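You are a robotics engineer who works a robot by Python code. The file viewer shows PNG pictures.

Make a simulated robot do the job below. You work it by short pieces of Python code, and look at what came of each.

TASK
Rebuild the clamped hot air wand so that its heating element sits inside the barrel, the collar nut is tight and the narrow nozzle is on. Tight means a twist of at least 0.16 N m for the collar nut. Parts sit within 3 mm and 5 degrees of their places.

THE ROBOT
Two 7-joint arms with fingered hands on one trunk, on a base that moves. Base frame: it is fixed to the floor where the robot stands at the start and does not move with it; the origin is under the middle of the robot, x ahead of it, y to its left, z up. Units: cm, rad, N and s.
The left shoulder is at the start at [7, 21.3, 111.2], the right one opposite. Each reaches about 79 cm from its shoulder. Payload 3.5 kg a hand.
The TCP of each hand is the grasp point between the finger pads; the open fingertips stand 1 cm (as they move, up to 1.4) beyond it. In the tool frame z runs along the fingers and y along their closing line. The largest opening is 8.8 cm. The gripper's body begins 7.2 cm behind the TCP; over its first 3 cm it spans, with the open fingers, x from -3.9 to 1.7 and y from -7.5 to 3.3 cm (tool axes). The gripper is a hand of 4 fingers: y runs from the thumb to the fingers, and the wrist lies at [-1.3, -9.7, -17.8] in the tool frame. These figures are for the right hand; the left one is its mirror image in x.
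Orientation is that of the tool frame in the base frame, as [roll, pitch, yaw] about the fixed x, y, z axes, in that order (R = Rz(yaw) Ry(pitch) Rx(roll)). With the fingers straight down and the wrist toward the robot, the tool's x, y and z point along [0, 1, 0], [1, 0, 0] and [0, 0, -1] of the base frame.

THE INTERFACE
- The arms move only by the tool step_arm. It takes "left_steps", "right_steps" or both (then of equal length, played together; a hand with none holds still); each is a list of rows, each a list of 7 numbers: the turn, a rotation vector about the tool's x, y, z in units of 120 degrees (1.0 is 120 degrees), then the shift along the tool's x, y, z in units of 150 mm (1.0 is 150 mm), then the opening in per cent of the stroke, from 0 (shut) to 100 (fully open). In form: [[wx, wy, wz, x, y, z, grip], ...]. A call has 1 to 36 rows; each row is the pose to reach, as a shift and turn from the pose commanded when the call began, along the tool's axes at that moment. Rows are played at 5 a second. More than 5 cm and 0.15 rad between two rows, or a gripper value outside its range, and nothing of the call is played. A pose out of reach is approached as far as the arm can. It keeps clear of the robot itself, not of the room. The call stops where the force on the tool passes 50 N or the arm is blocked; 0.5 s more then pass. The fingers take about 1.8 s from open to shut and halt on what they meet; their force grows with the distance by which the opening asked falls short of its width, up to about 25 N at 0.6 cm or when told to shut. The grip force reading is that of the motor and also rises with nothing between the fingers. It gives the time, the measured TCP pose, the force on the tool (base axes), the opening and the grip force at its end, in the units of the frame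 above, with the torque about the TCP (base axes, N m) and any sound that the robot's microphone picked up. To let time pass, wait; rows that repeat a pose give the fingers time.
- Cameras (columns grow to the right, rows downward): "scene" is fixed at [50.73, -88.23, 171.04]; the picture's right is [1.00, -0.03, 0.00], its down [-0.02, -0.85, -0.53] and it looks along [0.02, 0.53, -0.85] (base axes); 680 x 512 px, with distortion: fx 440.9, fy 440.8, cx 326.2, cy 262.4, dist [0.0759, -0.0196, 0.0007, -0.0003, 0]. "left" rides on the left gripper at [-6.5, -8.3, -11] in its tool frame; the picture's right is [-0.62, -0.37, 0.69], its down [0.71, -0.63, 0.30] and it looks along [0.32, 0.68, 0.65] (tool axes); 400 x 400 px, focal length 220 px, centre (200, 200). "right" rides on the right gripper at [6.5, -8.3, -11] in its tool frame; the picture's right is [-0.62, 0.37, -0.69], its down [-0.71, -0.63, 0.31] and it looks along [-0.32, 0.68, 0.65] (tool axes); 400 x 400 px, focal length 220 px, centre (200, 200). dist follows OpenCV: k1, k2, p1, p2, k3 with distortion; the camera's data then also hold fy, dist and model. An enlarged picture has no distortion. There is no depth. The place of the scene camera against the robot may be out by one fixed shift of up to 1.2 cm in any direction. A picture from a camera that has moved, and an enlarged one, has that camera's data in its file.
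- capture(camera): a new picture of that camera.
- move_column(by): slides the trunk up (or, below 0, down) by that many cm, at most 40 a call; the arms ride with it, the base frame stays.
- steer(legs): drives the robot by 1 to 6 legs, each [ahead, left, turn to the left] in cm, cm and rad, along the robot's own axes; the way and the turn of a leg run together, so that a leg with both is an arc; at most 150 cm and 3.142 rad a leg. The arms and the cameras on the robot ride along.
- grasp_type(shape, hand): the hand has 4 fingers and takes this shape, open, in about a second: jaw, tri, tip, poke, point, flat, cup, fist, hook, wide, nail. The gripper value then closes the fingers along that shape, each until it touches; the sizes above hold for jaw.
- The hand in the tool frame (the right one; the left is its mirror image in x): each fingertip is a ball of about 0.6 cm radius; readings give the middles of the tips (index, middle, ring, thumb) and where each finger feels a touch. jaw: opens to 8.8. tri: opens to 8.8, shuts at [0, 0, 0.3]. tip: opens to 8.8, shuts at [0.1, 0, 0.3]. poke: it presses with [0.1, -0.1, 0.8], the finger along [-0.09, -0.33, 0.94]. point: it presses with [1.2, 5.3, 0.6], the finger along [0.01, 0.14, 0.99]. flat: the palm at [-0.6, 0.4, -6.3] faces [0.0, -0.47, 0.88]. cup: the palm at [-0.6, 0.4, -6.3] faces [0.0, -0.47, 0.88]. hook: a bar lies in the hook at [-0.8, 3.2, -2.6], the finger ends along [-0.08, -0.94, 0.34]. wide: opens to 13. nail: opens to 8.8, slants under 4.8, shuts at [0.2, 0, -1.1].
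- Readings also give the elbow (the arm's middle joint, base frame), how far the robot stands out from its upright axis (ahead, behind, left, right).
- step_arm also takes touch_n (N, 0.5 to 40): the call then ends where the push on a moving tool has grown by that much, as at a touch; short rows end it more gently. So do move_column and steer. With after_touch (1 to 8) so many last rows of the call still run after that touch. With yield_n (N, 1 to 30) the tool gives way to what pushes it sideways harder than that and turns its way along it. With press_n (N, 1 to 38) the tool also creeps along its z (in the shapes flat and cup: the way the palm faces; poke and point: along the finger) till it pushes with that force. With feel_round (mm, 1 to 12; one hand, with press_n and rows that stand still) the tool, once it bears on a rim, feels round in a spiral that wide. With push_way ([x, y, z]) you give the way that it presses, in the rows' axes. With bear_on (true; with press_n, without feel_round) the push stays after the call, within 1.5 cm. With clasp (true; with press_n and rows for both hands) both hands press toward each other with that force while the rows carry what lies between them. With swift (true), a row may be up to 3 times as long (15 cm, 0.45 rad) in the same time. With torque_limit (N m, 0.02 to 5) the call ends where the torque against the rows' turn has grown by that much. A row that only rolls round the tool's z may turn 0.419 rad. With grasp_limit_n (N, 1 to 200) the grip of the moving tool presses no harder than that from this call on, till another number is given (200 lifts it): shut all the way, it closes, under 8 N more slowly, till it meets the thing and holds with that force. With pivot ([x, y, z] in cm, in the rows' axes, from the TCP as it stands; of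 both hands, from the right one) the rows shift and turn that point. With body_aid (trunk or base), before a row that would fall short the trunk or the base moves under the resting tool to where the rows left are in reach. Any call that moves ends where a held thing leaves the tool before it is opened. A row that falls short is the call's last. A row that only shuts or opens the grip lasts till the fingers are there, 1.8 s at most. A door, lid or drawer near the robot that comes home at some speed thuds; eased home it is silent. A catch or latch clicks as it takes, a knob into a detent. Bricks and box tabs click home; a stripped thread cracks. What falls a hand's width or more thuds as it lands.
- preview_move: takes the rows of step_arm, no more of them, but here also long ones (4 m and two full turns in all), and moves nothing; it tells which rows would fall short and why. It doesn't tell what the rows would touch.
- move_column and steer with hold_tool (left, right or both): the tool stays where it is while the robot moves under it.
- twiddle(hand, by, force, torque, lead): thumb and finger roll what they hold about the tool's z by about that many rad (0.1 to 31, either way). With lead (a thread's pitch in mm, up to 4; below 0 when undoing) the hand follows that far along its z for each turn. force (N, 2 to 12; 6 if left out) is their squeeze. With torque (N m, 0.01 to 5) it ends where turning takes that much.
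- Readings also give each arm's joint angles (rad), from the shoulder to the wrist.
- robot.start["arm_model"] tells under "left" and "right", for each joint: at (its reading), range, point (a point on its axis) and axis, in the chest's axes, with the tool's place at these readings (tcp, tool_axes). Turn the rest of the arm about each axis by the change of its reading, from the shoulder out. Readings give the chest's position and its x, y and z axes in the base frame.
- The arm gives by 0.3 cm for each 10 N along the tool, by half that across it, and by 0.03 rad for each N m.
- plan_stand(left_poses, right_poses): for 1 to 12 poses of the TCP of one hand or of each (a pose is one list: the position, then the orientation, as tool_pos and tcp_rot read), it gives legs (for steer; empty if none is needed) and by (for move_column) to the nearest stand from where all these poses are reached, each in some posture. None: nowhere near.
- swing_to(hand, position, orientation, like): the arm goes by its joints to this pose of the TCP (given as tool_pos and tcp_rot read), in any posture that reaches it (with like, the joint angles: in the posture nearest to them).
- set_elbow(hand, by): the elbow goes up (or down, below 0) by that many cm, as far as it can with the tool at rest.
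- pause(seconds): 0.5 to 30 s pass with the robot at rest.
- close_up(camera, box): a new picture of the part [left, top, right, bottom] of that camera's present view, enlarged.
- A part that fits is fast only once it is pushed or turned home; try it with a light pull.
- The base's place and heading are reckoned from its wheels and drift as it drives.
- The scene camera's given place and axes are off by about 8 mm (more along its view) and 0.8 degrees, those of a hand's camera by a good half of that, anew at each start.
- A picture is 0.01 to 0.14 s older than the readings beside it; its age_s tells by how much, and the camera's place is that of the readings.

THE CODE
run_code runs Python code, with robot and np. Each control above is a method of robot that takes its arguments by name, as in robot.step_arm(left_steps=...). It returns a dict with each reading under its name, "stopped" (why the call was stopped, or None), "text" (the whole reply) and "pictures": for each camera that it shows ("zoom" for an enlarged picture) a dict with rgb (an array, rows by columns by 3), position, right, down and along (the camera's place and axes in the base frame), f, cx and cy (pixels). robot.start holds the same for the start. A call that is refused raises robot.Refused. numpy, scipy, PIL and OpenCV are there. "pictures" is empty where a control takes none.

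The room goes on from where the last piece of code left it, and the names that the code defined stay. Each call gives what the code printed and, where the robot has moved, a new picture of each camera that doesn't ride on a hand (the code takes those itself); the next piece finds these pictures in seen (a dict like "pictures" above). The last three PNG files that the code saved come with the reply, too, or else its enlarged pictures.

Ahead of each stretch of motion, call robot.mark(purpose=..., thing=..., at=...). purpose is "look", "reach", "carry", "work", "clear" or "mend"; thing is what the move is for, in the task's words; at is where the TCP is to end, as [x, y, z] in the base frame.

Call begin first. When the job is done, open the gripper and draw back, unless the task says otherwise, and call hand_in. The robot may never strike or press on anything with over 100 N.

Request:
begin()

```text
The code runs in /workdir/runs/start0.
time_s: 0.0
left_tool_pos: [55.97, 5.12, 106.94]
left_tcp_rot: [-3.139, 0.0, 1.571]
left_wrist_force: [1.3, -0.1, -1.1]
left_ft_torque: [0.02, 0.0, 0.02]
left_gripper_width: 8.78
left_grasp_force: 0.1
left_shape: jaw
left_fingertips: [[-0.55, 4.9, 0.23], [0.96, 4.95, 0.31], [2.35, 4.97, 0.03], [-0.02, -4.97, 0.08]]
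left_joint angles: [2.695, -0.073, 0.51, 1.648, 0.456, -0.407, 0.12]
left_elbow: [21.9, 17.66, 136.34]
right_tool_pos: [42.81, -36.38, 107.49]
right_tcp_rot: [-3.139, -0.001, 1.571]
right_wrist_force: [-0.4, -0.7, -0.4]
right_ft_torque: [-0.02, -0.01, 0.0]
right_gripper_width: 8.75
right_grasp_force: 0.0
right_shape: jaw
right_fingertips: [[0.53, 4.87, 0.15], [-0.94, 4.99, 0.28], [-2.32, 5.03, 0.0], [-0.01, -5.08, 0.08]]
right_joint angles: [2.786, -0.188, -1.019, 2.091, -0.934, -0.286, -0.267]
right_elbow: [18.55, -18.41, 138.45]
trunk travel left (down, up): [-67.5, 16.5]
robot x, y, heading: [-0.05, -0.11, 0.002]
stands out: [62.4, 26.5, 27.0, 42.1]
chest position: [0.35, -0.0, 111.14]
chest axes: [[1.0, 0.0, -0.0027], [0.0, 1.0, 0.0008], [0.0027, -0.0008, 1.0]]
at 0 s; pictures: scene
```

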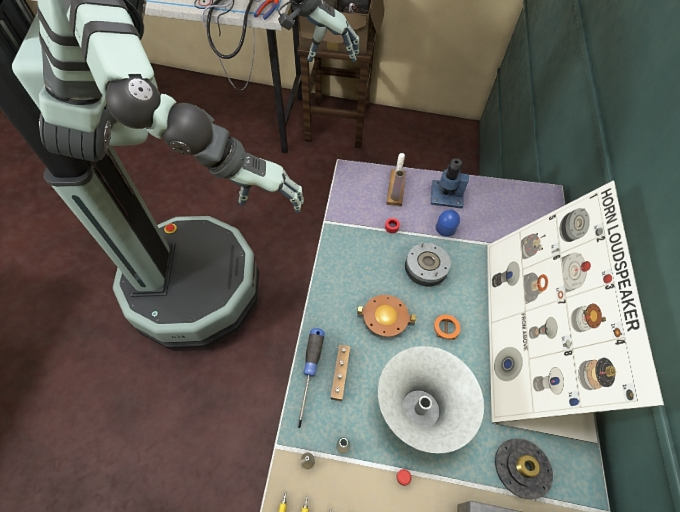

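```python
from PIL import Image
import cv2
print(robot.start.keys())
print(robot.start['pictures'].keys())
sc=robot.start['pictures']['scene']
print({k:v for k,v in sc.items() if k!='rgb'})
def save(p,name):
    Image.fromarray(np.asarray(p['rgb']).astype(np.uint8)).save(name)
r=robot.close_up(camera='scene',box=[360,130,500,250]); save(r['pictures']['zoom'],'a.png')
r=robot.close_up(camera='scene',box=[250,400,440,512]); save(r['pictures']['zoom'],'b.png')
L=robot.capture(camera='left')['pictures']['left'];R=robot.capture(camera='right')['pictures']['right']
Image.fromarray(np.hstack([L['rgb'],R['rgb']])).resize((1600,800)).save('c.png')
print(robot.start['arm_model'])
```

```text
dict_keys(['stopped', 'text', 'time_s', 'left_tool_pos', 'left_tcp_rot', 'left_wrist_force', 'left_ft_torque', 'left_gripper_width', 'left_grasp_force', 'left_shape', 'left_fingertips', 'left_joint angles', 'left_elbow', 'right_tool_pos', 'right_tcp_rot', 'right_wrist_force', 'right_ft_torque', 'right_gripper_width', 'right_grasp_force', 'right_shape', 'right_fingertips', 'right_joint angles', 'right_elbow', 'trunk travel left (down, up)', 'robot x, y, heading', 'stands out', 'chest position', 'chest axes', 'pictures', 'arm_model'])
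dict_keys(['scene', 'right', 'left'])
{'position': array([ 50.73, -88.23, 171.04]), 'right': array([ 0.9996, -0.0292,  0.    ]), 'down': array([-0.0248, -0.849 , -0.5277]), 'along': array([ 0.0154,  0.5275, -0.8494]), 'f': 440.9, 'cx': 326.2, 'cy': 262.4, 'fy': 440.8, 'dist': array([ 0.0759, -0.0196,  0.0007, -0.0003,  0.    ]), 'model': 'radial', 'age_s': 0.013}
{'left': {'at': [2.69444, -0.07295, 0.50981, 1.64742, 0.45605, -0.40631, 0.1199], 'range': [[-1.15192, 2.96706], [-0.40143, 2.56563], [-2.56563, 2.56563], [0.03491, 2.51327], [-1.46608, 1.46608], [-2.00713, 2.00713], [-3.00197, 3.00197]], 'point': [[6.7, 14.63, 0.02], [6.7, 21.38, 0.02], [10.5, 20.74, 7.99], [21.59, 17.84, 25.41], [39.35, 6.89, 17.4], [45.62, 6.54, 13.83], [48.95, 6.54, 9.45]], 'axis': [[0.0, -1.0, 0.0008], [-0.9028, 0.0003, 0.43], [-0.4289, 0.0721, -0.9005], [0.4679, 0.8704, -0.1532], [0.4868, -0.1092, 0.8667], [-0.0952, -0.9929, -0.0716], [-0.6052, 0.0006, 0.7961]], 'slides': [False, False, False, False, False, False, False], 'tcp': [55.39, 5.27, -3.91], 'tool_axes': [[-0.0001, 1.0, -0.0008], [1.0, 0.0001, 0.0043], [0.0043, -0.0008, -1.0]]}, 'right': {'at': [2.78572, -0.18884, -1.01875, 2.09038, -0.93305, -0.28536, -0.26651], 'range': [[-1.15192, 2.96706], [-0.40143, 2.56563], [-2.56563, 2.56563], [0.03491, 2.51327], [-1.46608, 1.46608], [-2.00713, 2.00713], [-3.00197, 3.00197]], 'point': [[6.7, -14.45, 0.05], [6.7, -21.2, 0.05], [9.71, -19.53, 8.21], [18.31, -18.06, 27.15], [26.74, -36.95, 18.69], [32.5, -37.49, 14.36], [35.83, -37.49, 9.98]], 'axis': [[0.0, -1.0, 0.0008], [0.9383, -0.0003, -0.3458], [0.3397, 0.1884, 0.9215], [0.7649, 0.5148, -0.3872], [-0.5666, 0.2518, -0.7846], [-0.2093, -0.9649, -0.1585], [0.6052, -0.0005, -0.796]], 'slides': [False, False, False, False, False, False, False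], 'tcp': [42.26, -36.24, -3.38], 'tool_axes': [[-0.0003, 1.0, -0.0009], [1.0, 0.0003, 0.0043], [0.0043, -0.0009, -1.0]]}}
at 0 s; pictures: a.png, b.png, c.png
```

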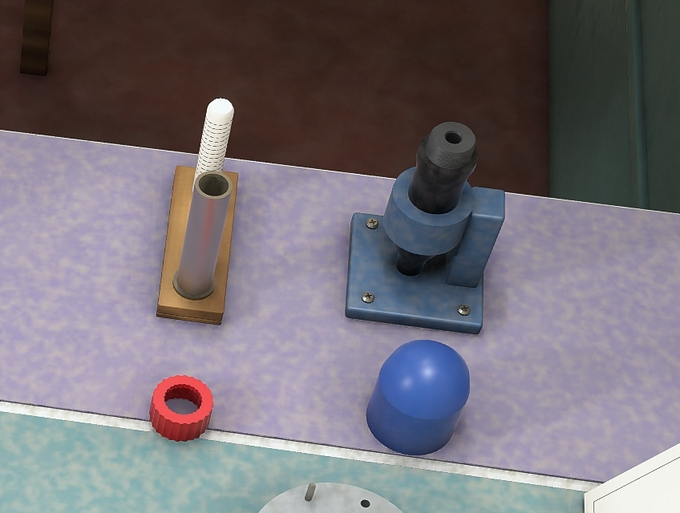

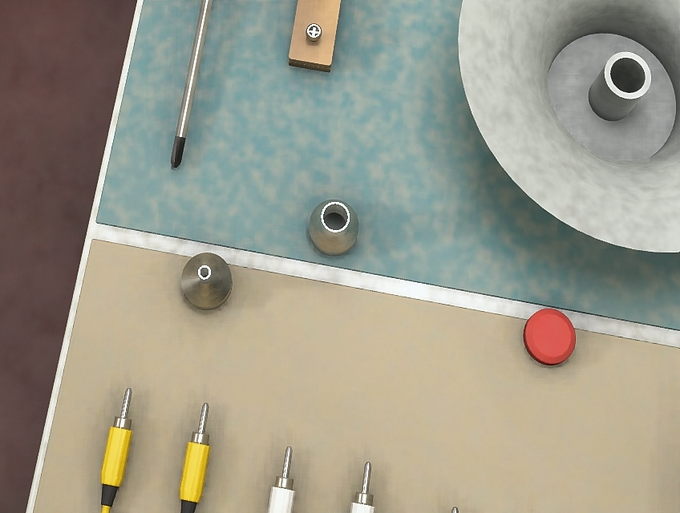

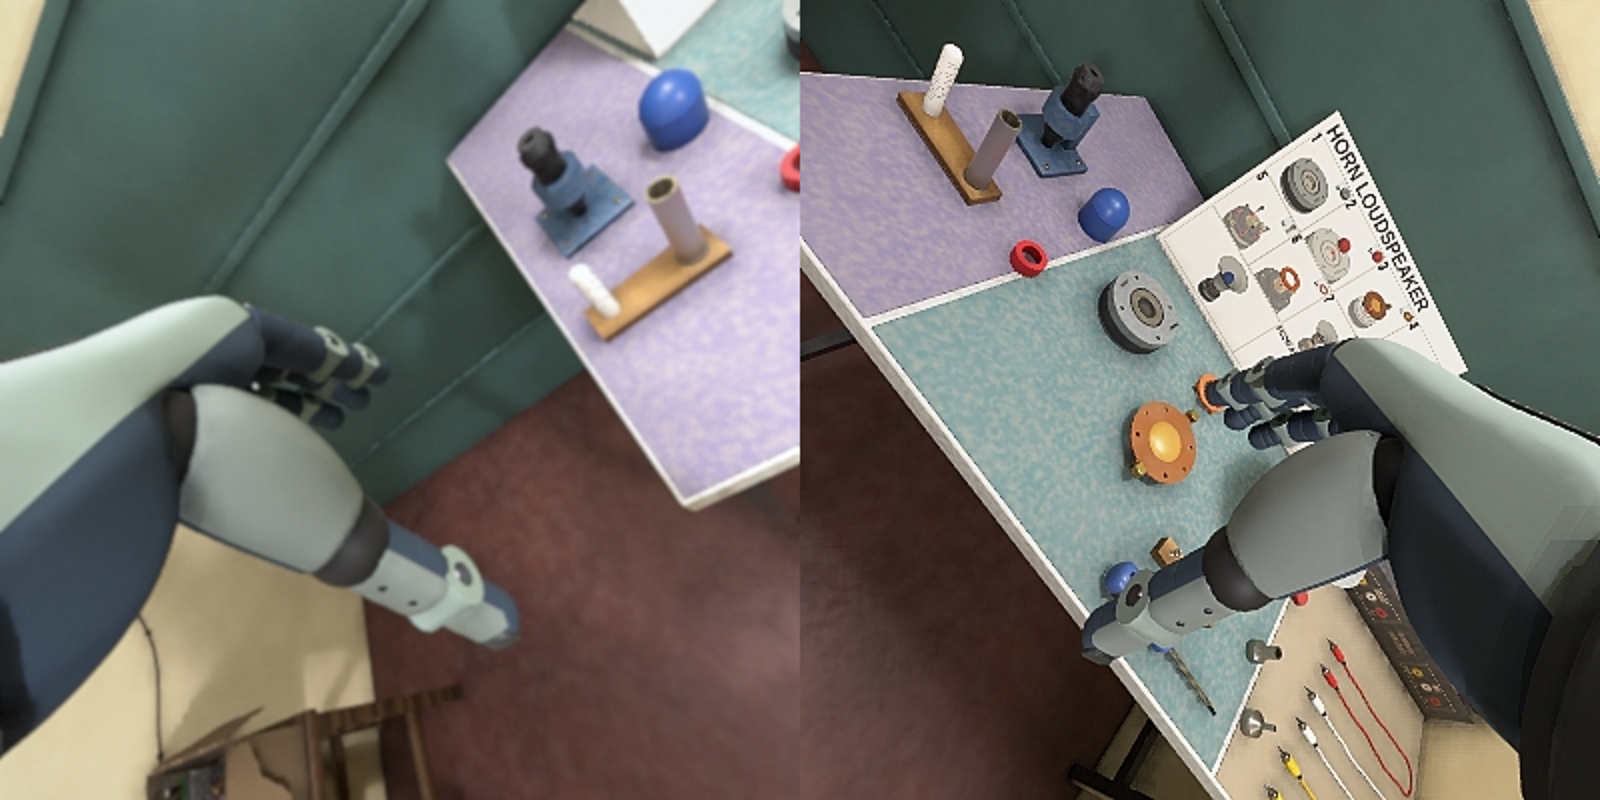

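```python
Z={}
def zoom(cam,box,name):
    p=robot.close_up(camera=cam,box=box)['pictures']['zoom']; Z[name]=p; save(p,name+'.png'); 
    print(name,p['rgb'].shape,{k:v for k,v in p.items() if k!='rgb'})
    return p
zoom('scene',[420,150,490,215],'s_handle')
zoom('scene',[365,145,435,240],'s_rack')
zoom('scene',[290,425,360,480],'s_noz')
```

```text
s_handle (513, 680, 3) {'position': array([ 50.73, -88.23, 171.04]), 'right': array([ 0.9996, -0.0292,  0.    ]), 'down': array([-0.0248, -0.849 , -0.5277]), 'along': array([ 0.0154,  0.5275, -0.8494]), 'f': 3500.6, 'cx': -673.3, 'cy': 885.9, 'age_s': 0.013}
s_rack (513, 680, 3) {'position': array([ 50.73, -88.23, 171.04]), 'right': array([ 0.9996, -0.0292,  0.    ]), 'down': array([-0.0248, -0.849 , -0.5277]), 'along': array([ 0.0154,  0.5275, -0.8494]), 'f': 2394.8, 'cx': -59.2, 'cy': 634.3, 'age_s': 0.013}
s_noz (513, 680, 3) {'position': array([ 50.73, -88.23, 171.04]), 'right': array([ 0.9996, -0.0292,  0.    ]), 'down': array([-0.0248, -0.849 , -0.5277]), 'along': array([ 0.0154,  0.5275, -0.8494]), 'f': 4266.1, 'cx': 350.9, 'cy': -1556.2, 'age_s': 0.013}
at 0 s; pictures: s_handle.png, s_rack.png, s_noz.png
```

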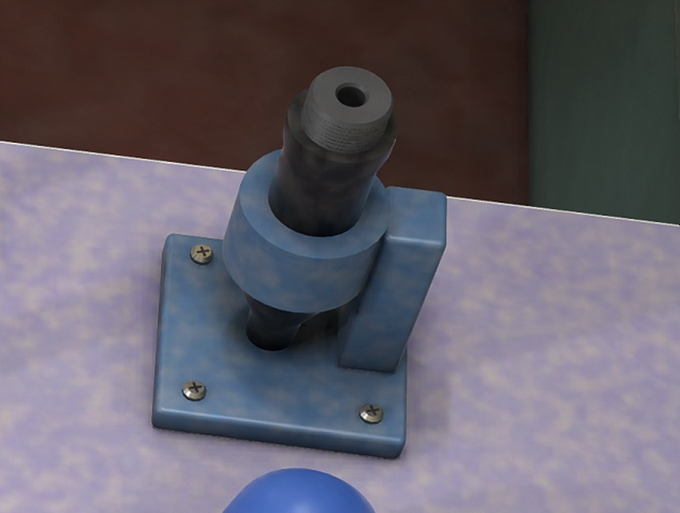

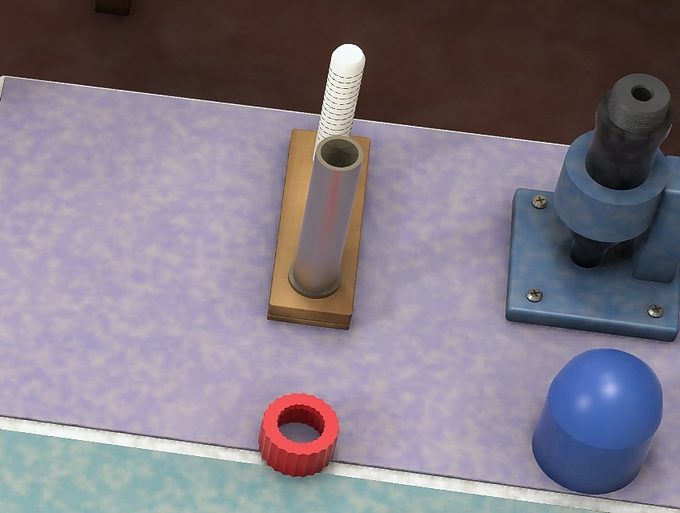

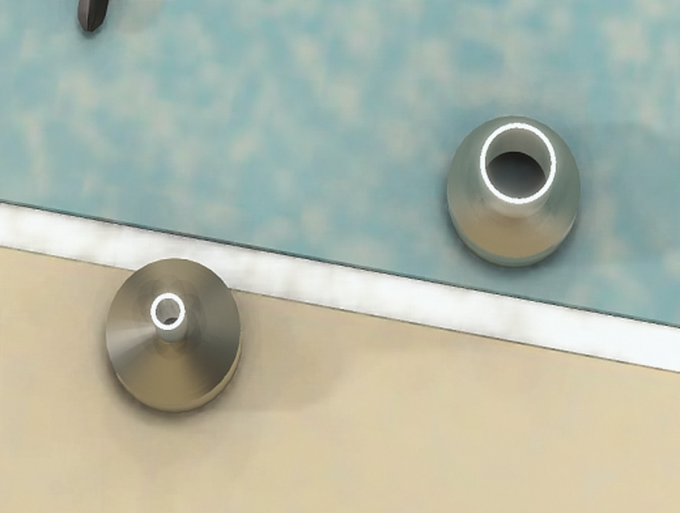

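```python
zoom('right',[40,10,170,140],'r_all')
zoom('left',[245,50,375,180],'l_all')
zoom('right',[200,305,270,375],'r_noz')
```

```text
r_all (400, 400, 3) {'position': array([ 34.5 , -29.99, 118.52]), 'right': array([ 0.368 , -0.6202,  0.6928]), 'down': array([-0.6302, -0.7142, -0.3047]), 'along': array([ 0.6837, -0.3244, -0.6536]), 'f': 676.8, 'cx': 492.3, 'cy': 584.6, 'age_s': 0.029}
l_all (400, 400, 3) {'position': array([ 47.74,  -1.44, 117.82]), 'right': array([-0.3688, -0.6183, -0.694 ]), 'down': array([-0.6308,  0.7148, -0.3016]), 'along': array([ 0.6827,  0.3266, -0.6537]), 'f': 676.8, 'cx': -138.5, 'cy': 461.5, 'age_s': 0.023}
r_noz (400, 400, 3) {'position': array([ 34.5 , -29.99, 118.52]), 'right': array([ 0.368 , -0.6202,  0.6928]), 'down': array([-0.6302, -0.7142, -0.3047]), 'along': array([ 0.6837, -0.3244, -0.6536]), 'f': 1257.0, 'cx': 0.0, 'cy': -600.0, 'age_s': 0.029}
at 0 s; pictures: r_all.png, l_all.png, r_noz.png
```

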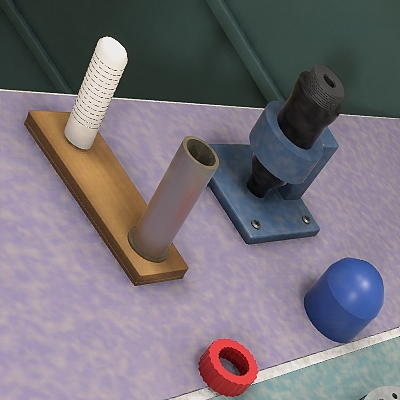

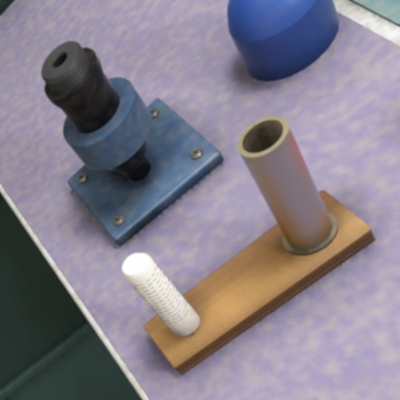

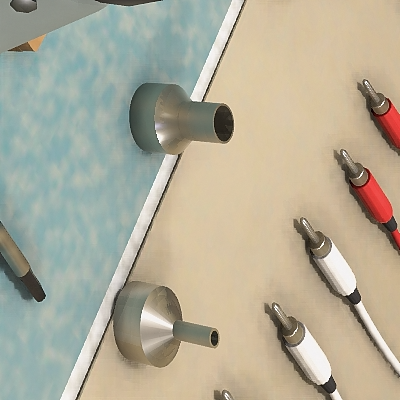

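```python
def zoom(cam,box,name,up=2,quiet=True):
    p=robot.close_up(camera=cam,box=box)['pictures']['zoom']; Z[name]=p
    im=Image.fromarray(np.asarray(p['rgb']).astype(np.uint8))
    im.resize((im.width*up,im.height*up),Image.BICUBIC).save(name+'.png'); p['up']=up
    if not quiet: print(name,p['rgb'].shape,{k:v for k,v in p.items() if k!='rgb'})
    return p
for k in Z: Z[k]['up']=1
zoom('right',[100,25,167,92],'r_handle')
zoom('right',[45,15,112,82],'r_elem')
zoom('right',[70,48,137,115],'r_barrel')
```

```text
at 0 s; pictures: r_handle.png, r_elem.png, r_barrel.png
```

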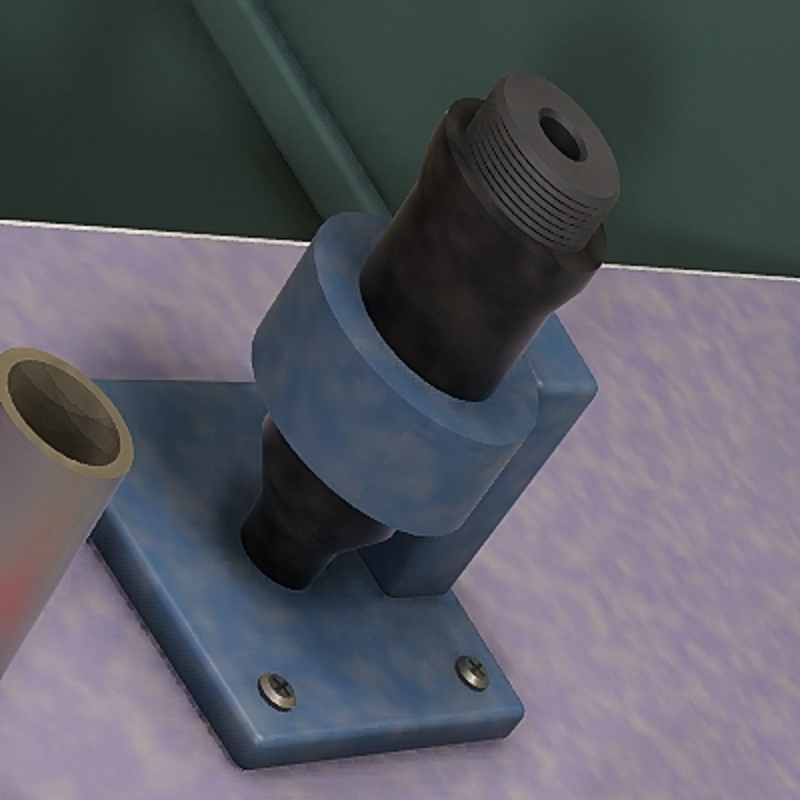

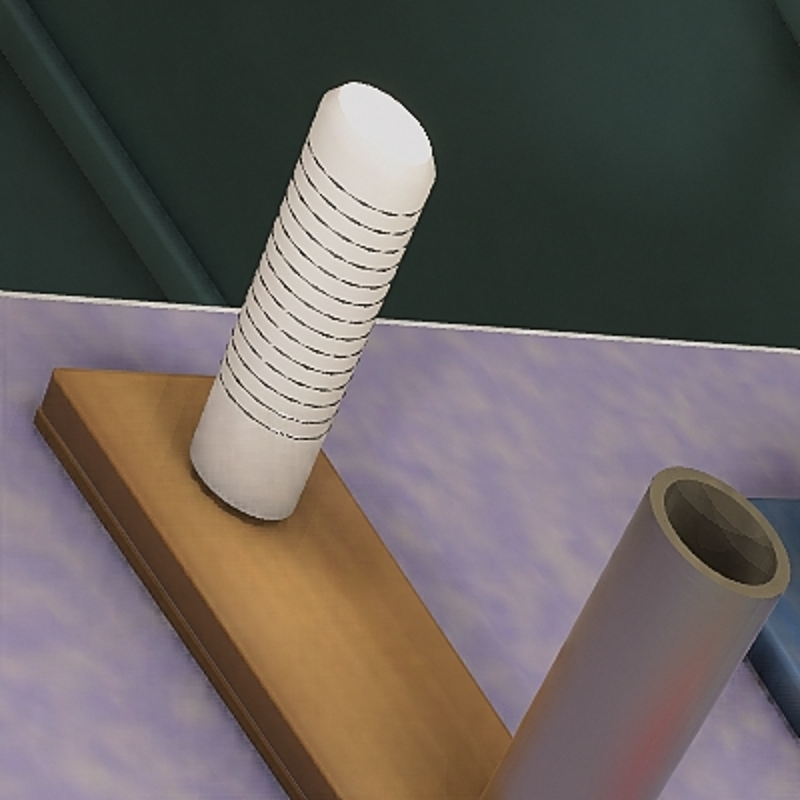

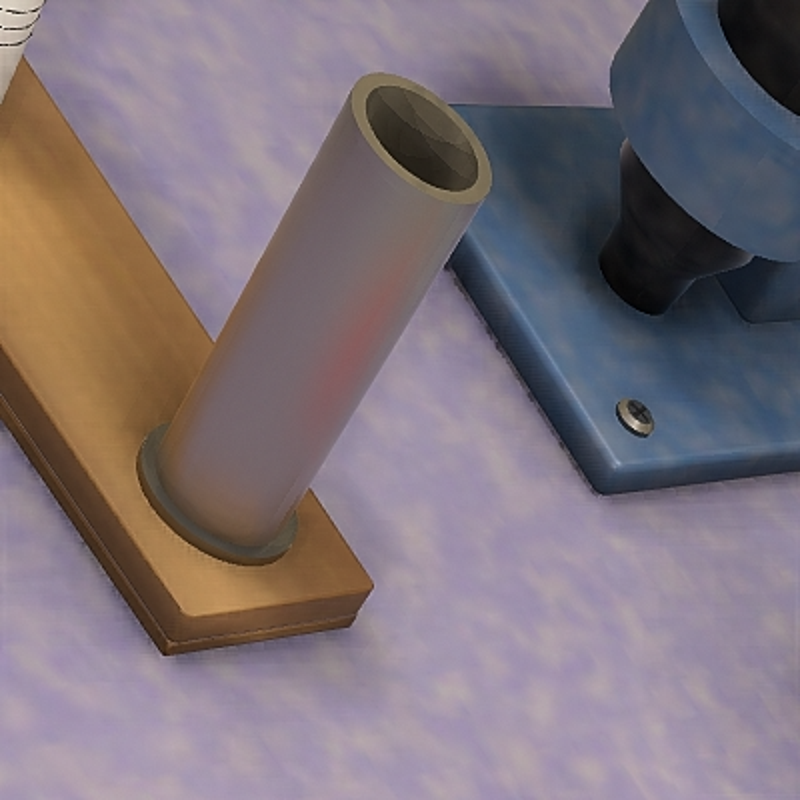

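```python
zoom('left',[252,58,322,132],'l_handle')
zoom('left',[280,80,372,172],'l_rack')
zoom('right',[80,95,147,162],'r_nut')
```

```text
at 0 s; pictures: l_handle.png, l_rack.png, r_nut.png
```

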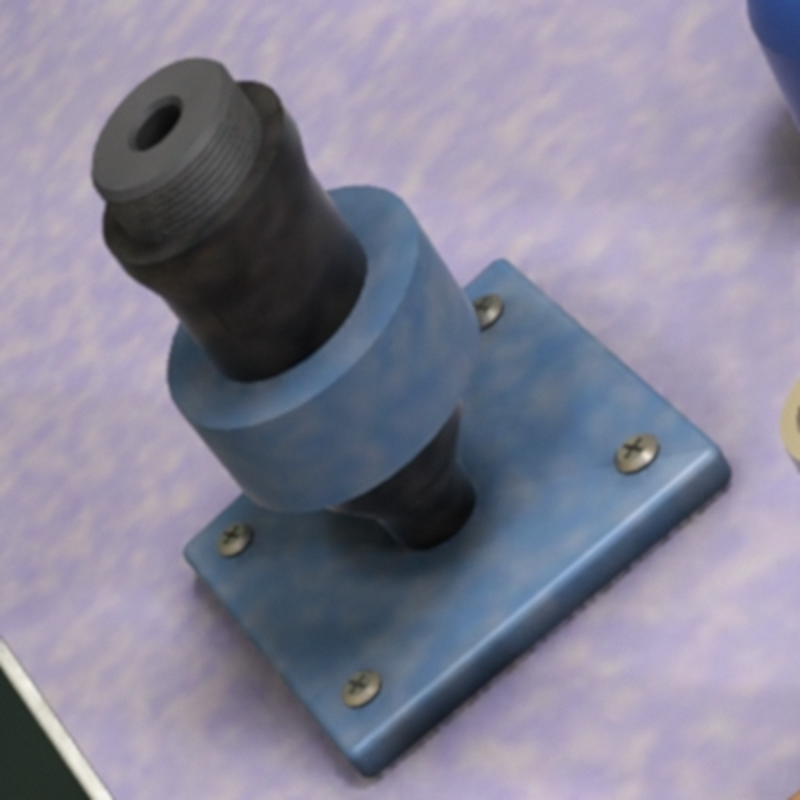

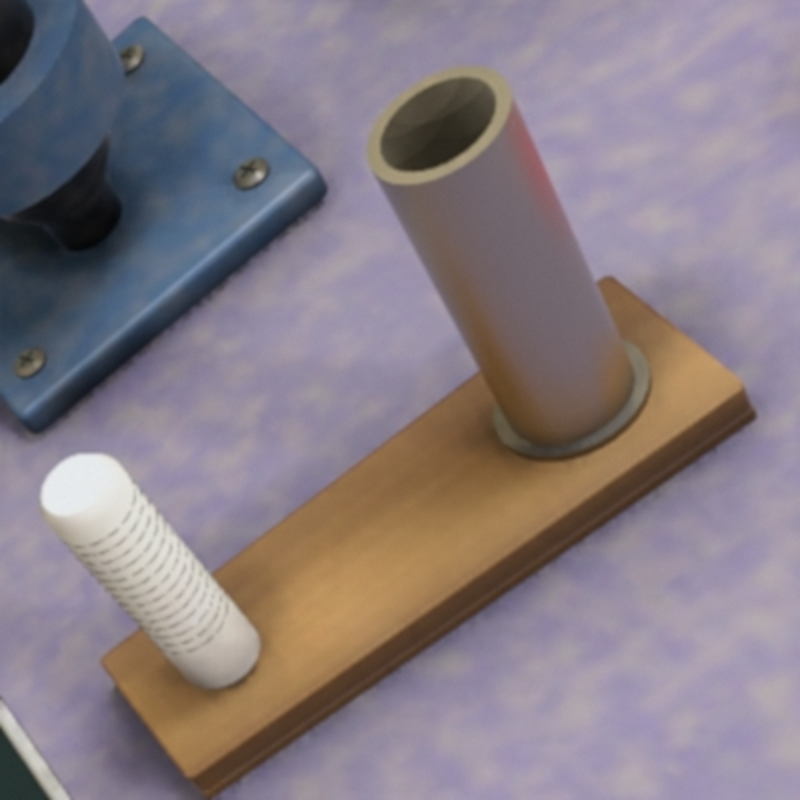

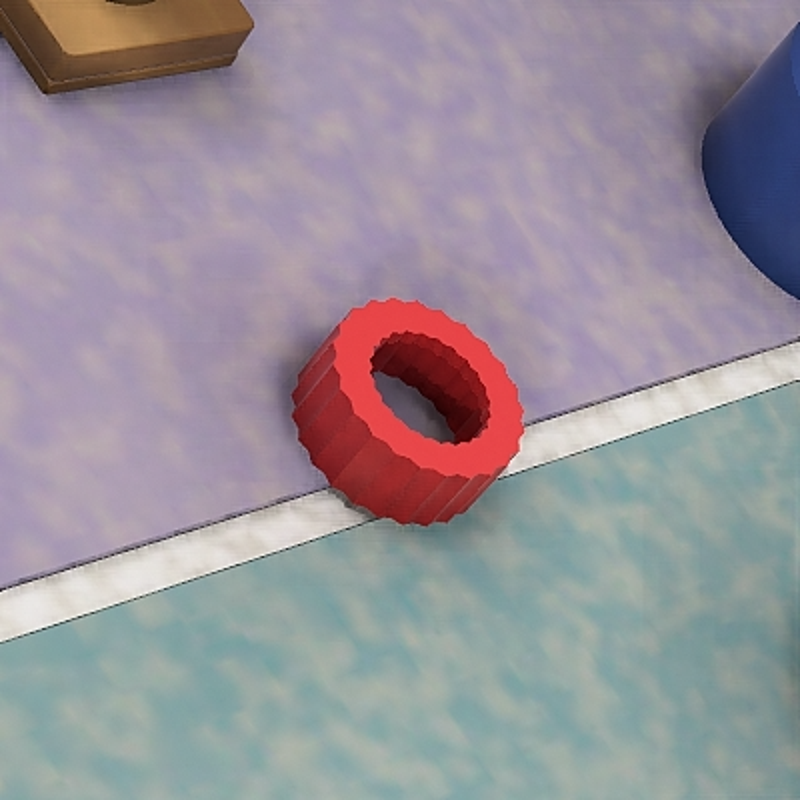

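```python
from scipy.spatial.transform import Rotation as Rot
from scipy.optimize import least_squares
np.set_printoptions(precision=3,suppress=True,linewidth=150)
def ray(p,u,v):
    up=p.get('up',1); u=(u+0.5)/up-0.5; v=(v+0.5)/up-0.5
    d=p['right']*(u-p['cx'])/p['f']+p['down']*(v-p['cy'])/p['f']+p['along']
    return np.array(p['position'],float),d/np.linalg.norm(d)
def tri(rays):
    A=np.zeros((3,3));b=np.zeros(3)
    for o,d in rays:
        M=np.eye(3)-np.outer(d,d);A+=M;b+=M@o
    X=np.linalg.solve(A,b)
    return X,[round(float(np.linalg.norm(np.cross(X-o,d))),2) for o,d in rays]
obs={
'handle':[('s_handle',351,95),('r_handle',563,134),('l_handle',157,123)],
'barrel':[('s_rack',338,153),('r_barrel',421,138),('l_rack',440,125)],
'elem':[('s_rack',348,57),('r_elem',385,123),('l_rack',84,485)],
'scr1':[('s_handle',193,388),('r_handle',279,689),('l_handle',636,451)],
'scr2':[('s_handle',371,411),('r_handle',475,670),('l_handle',484,310)],
'scr3':[('s_handle',202,251),('l_handle',360,686)],
'nut':[('s_rack',300,422),('r_nut',430,388)],
'noz':[('s_noz',168,311),('r_noz',214,337)],
'wide':[('s_noz',518,162),('r_noz',224,123)],
'rk1':[('s_rack',270,305),('r_barrel',184,616),('l_rack',745,386)],
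'rk2':[('s_rack',353,315),('r_barrel',374,585),('l_rack',609,277)],
'rk3':[('s_rack',292,129),('r_elem',55,369),('l_rack',195,779)],
}
for k,o in obs.items():
    print(k,*tri([ray(Z[n],u,v) for n,u,v in o]), '  hands only:', tri([ray(Z[n],u,v) for n,u,v in o if n[0]!='s']) if len(o)==3 else '')
```

```text
handle [ 84.43  -12.397  91.567] [1.1, 1.22, 0.16]   hands only: (array([ 86.256, -12.758,  89.984]), [0.27, 0.27])
barrel [ 71.034 -13.443  89.521] [0.91, 1.16, 0.33]   hands only: (array([ 72.433, -13.808,  87.829]), [0.23, 0.23])
elem [72.505 -6.289 88.32 ] [0.95, 1.14, 0.23]   hands only: (array([74.009, -6.327, 86.496]), [0.16, 0.16])
scr1 [ 81.419 -14.784  80.864] [0.94, 1.18, 0.29]   hands only: (array([ 83.248, -15.19 ,  78.763]), [0.24, 0.24])
scr2 [ 87.057 -15.946  80.794] [1.0, 1.19, 0.23]   hands only: (array([ 89.019, -16.414,  78.748]), [0.24, 0.24])
scr3 [82.422 -8.627 81.736] [0.31, 0.31]   hands only: 
nut [ 68.783 -22.795  82.108] [0.81, 0.81]   hands only: 
noz [ 47.567 -75.365  82.55 ] [0.03, 0.03]   hands only: 
wide [ 54.302 -72.937  82.671] [0.15, 0.15]   hands only: 
rk1 [ 68.799 -14.935  80.889] [0.77, 1.08, 0.42]   hands only: (array([ 70.092, -15.299,  78.869]), [0.22, 0.22])
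rk2 [ 72.632 -15.692  80.856] [0.81, 1.08, 0.33]   hands only: (array([ 73.992, -16.098,  78.9  ]), [0.19, 0.19])
rk3 [70.979 -4.049 81.202] [0.95, 1.21, 0.31]   hands only: (array([72.596, -3.909, 78.808]), [0.1, 0.1])
at 0 s; pictures: none, as the robot has not moved
```

```python
zoom('right',[0,0,200,200],'r_q1',up=3)
zoom('right',[120,40,340,260],'r_q2',up=3)
zoom('scene',[300,140,680,430],'s_q',up=2)
```

```text
at 0 s; pictures: r_q1.png, r_q2.png, s_q.png
```

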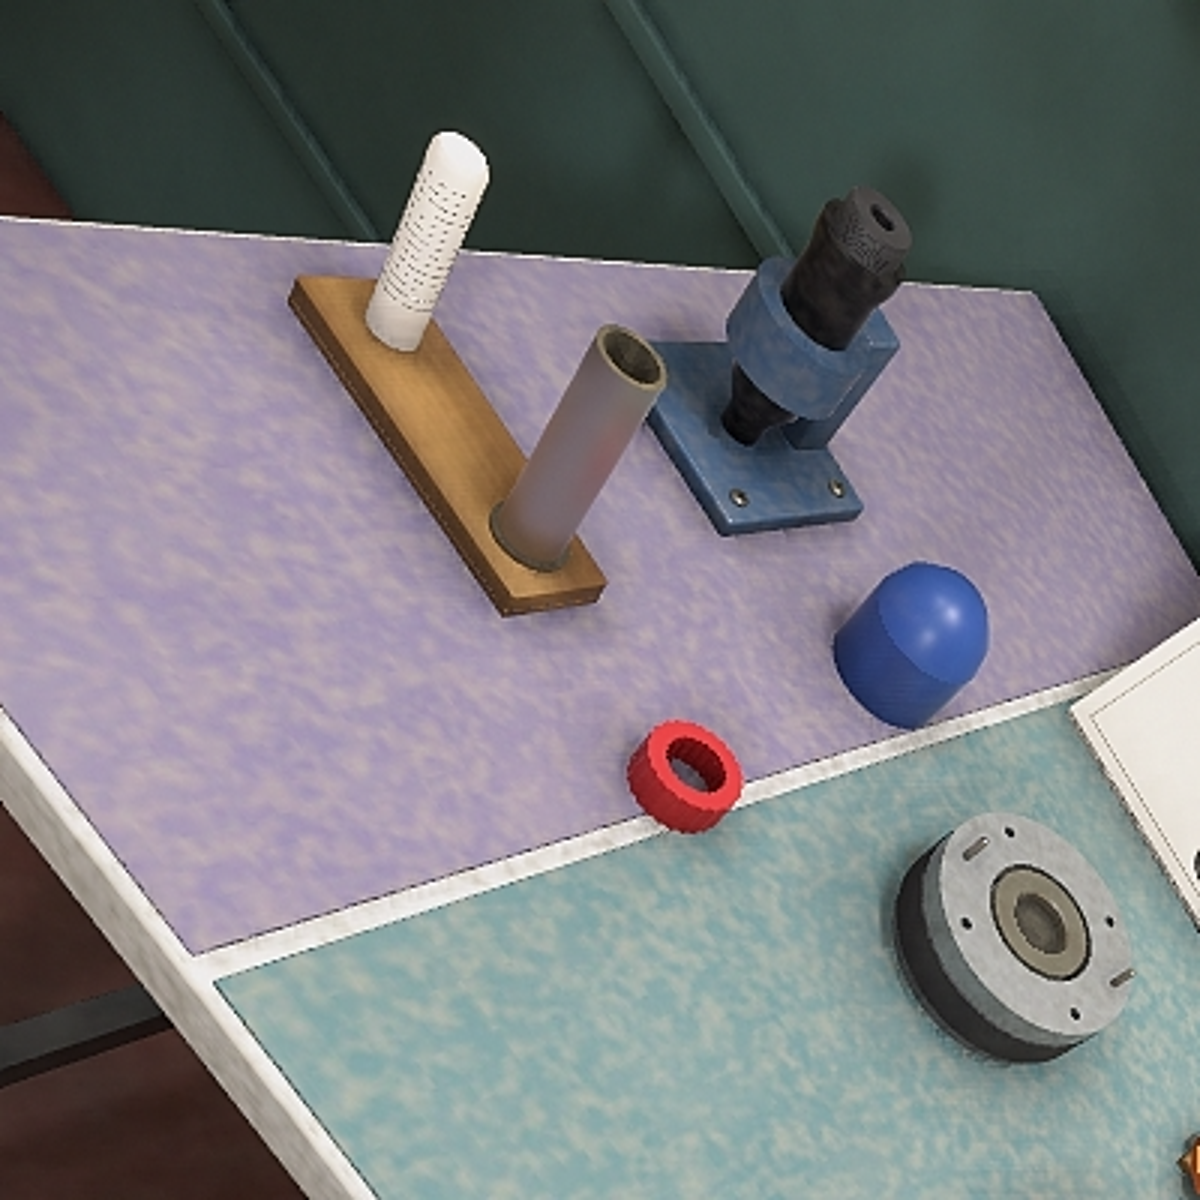

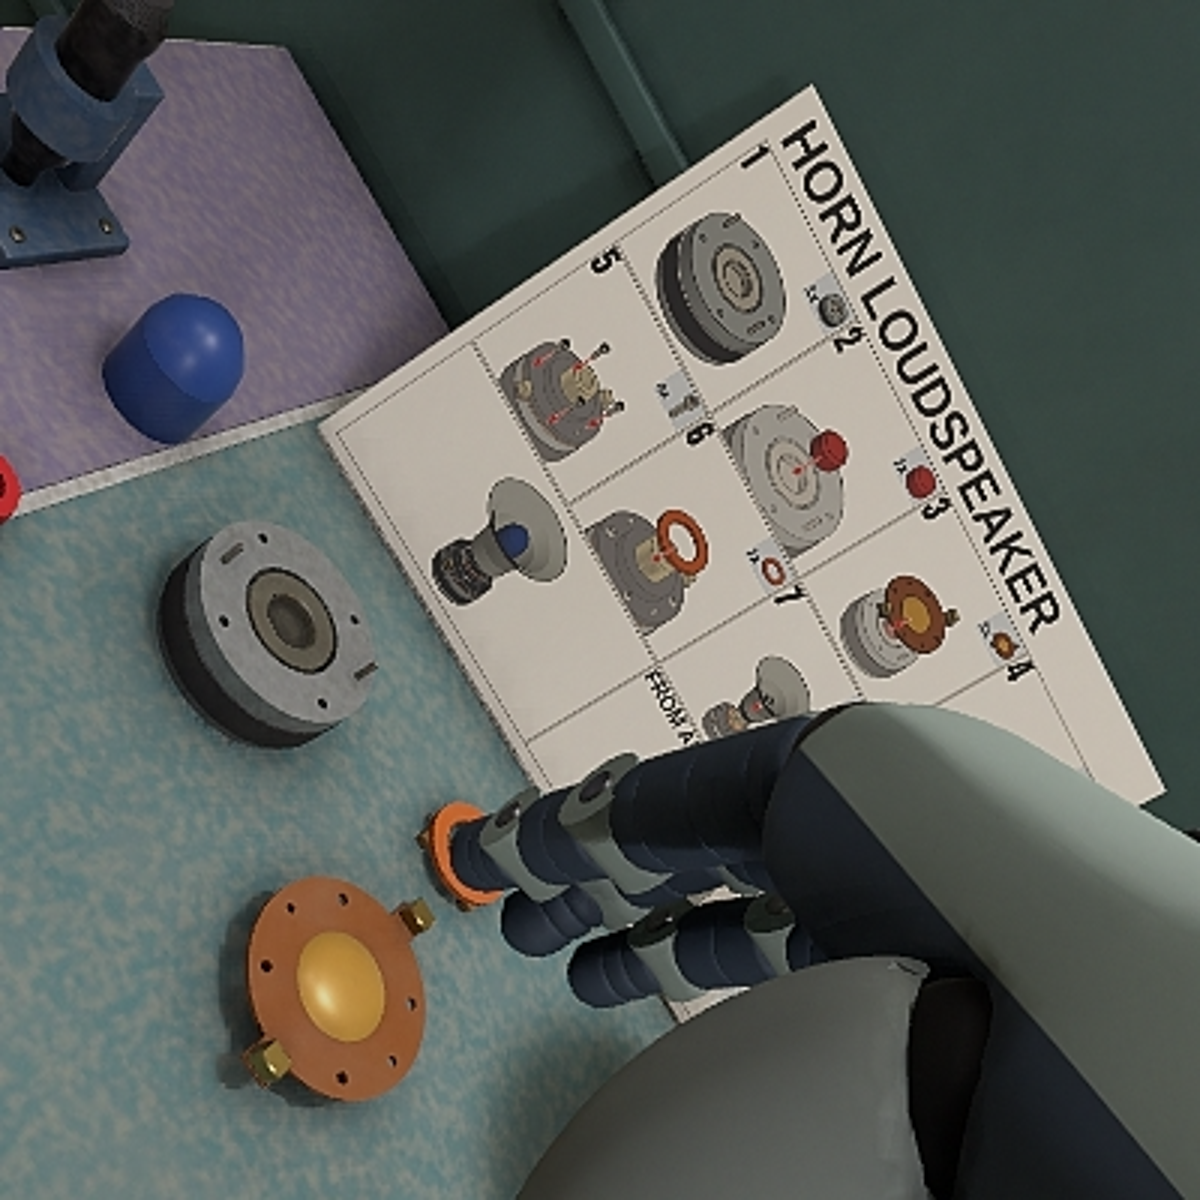

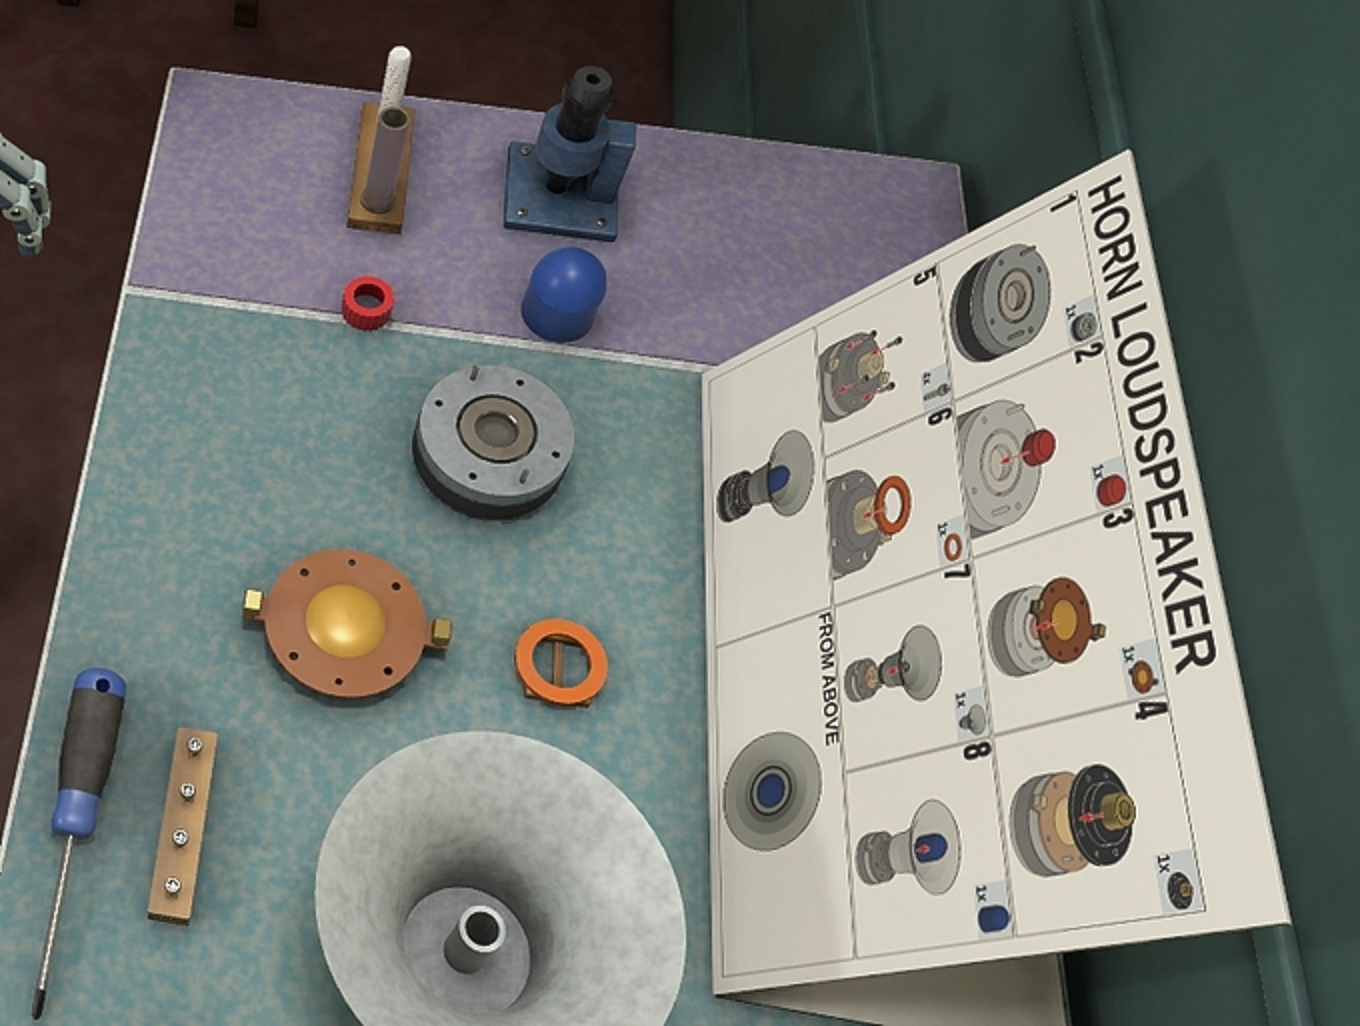

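```python
zoom('left',[200,0,400,330],'l_q',up=3)
zoom('scene',[220,140,330,230],'s_rhand',up=2)
zoom('scene',[280,0,390,80],'s_lhand',up=2)
```

```text
at 0 s; pictures: l_q.png, s_rhand.png, s_lhand.png
```

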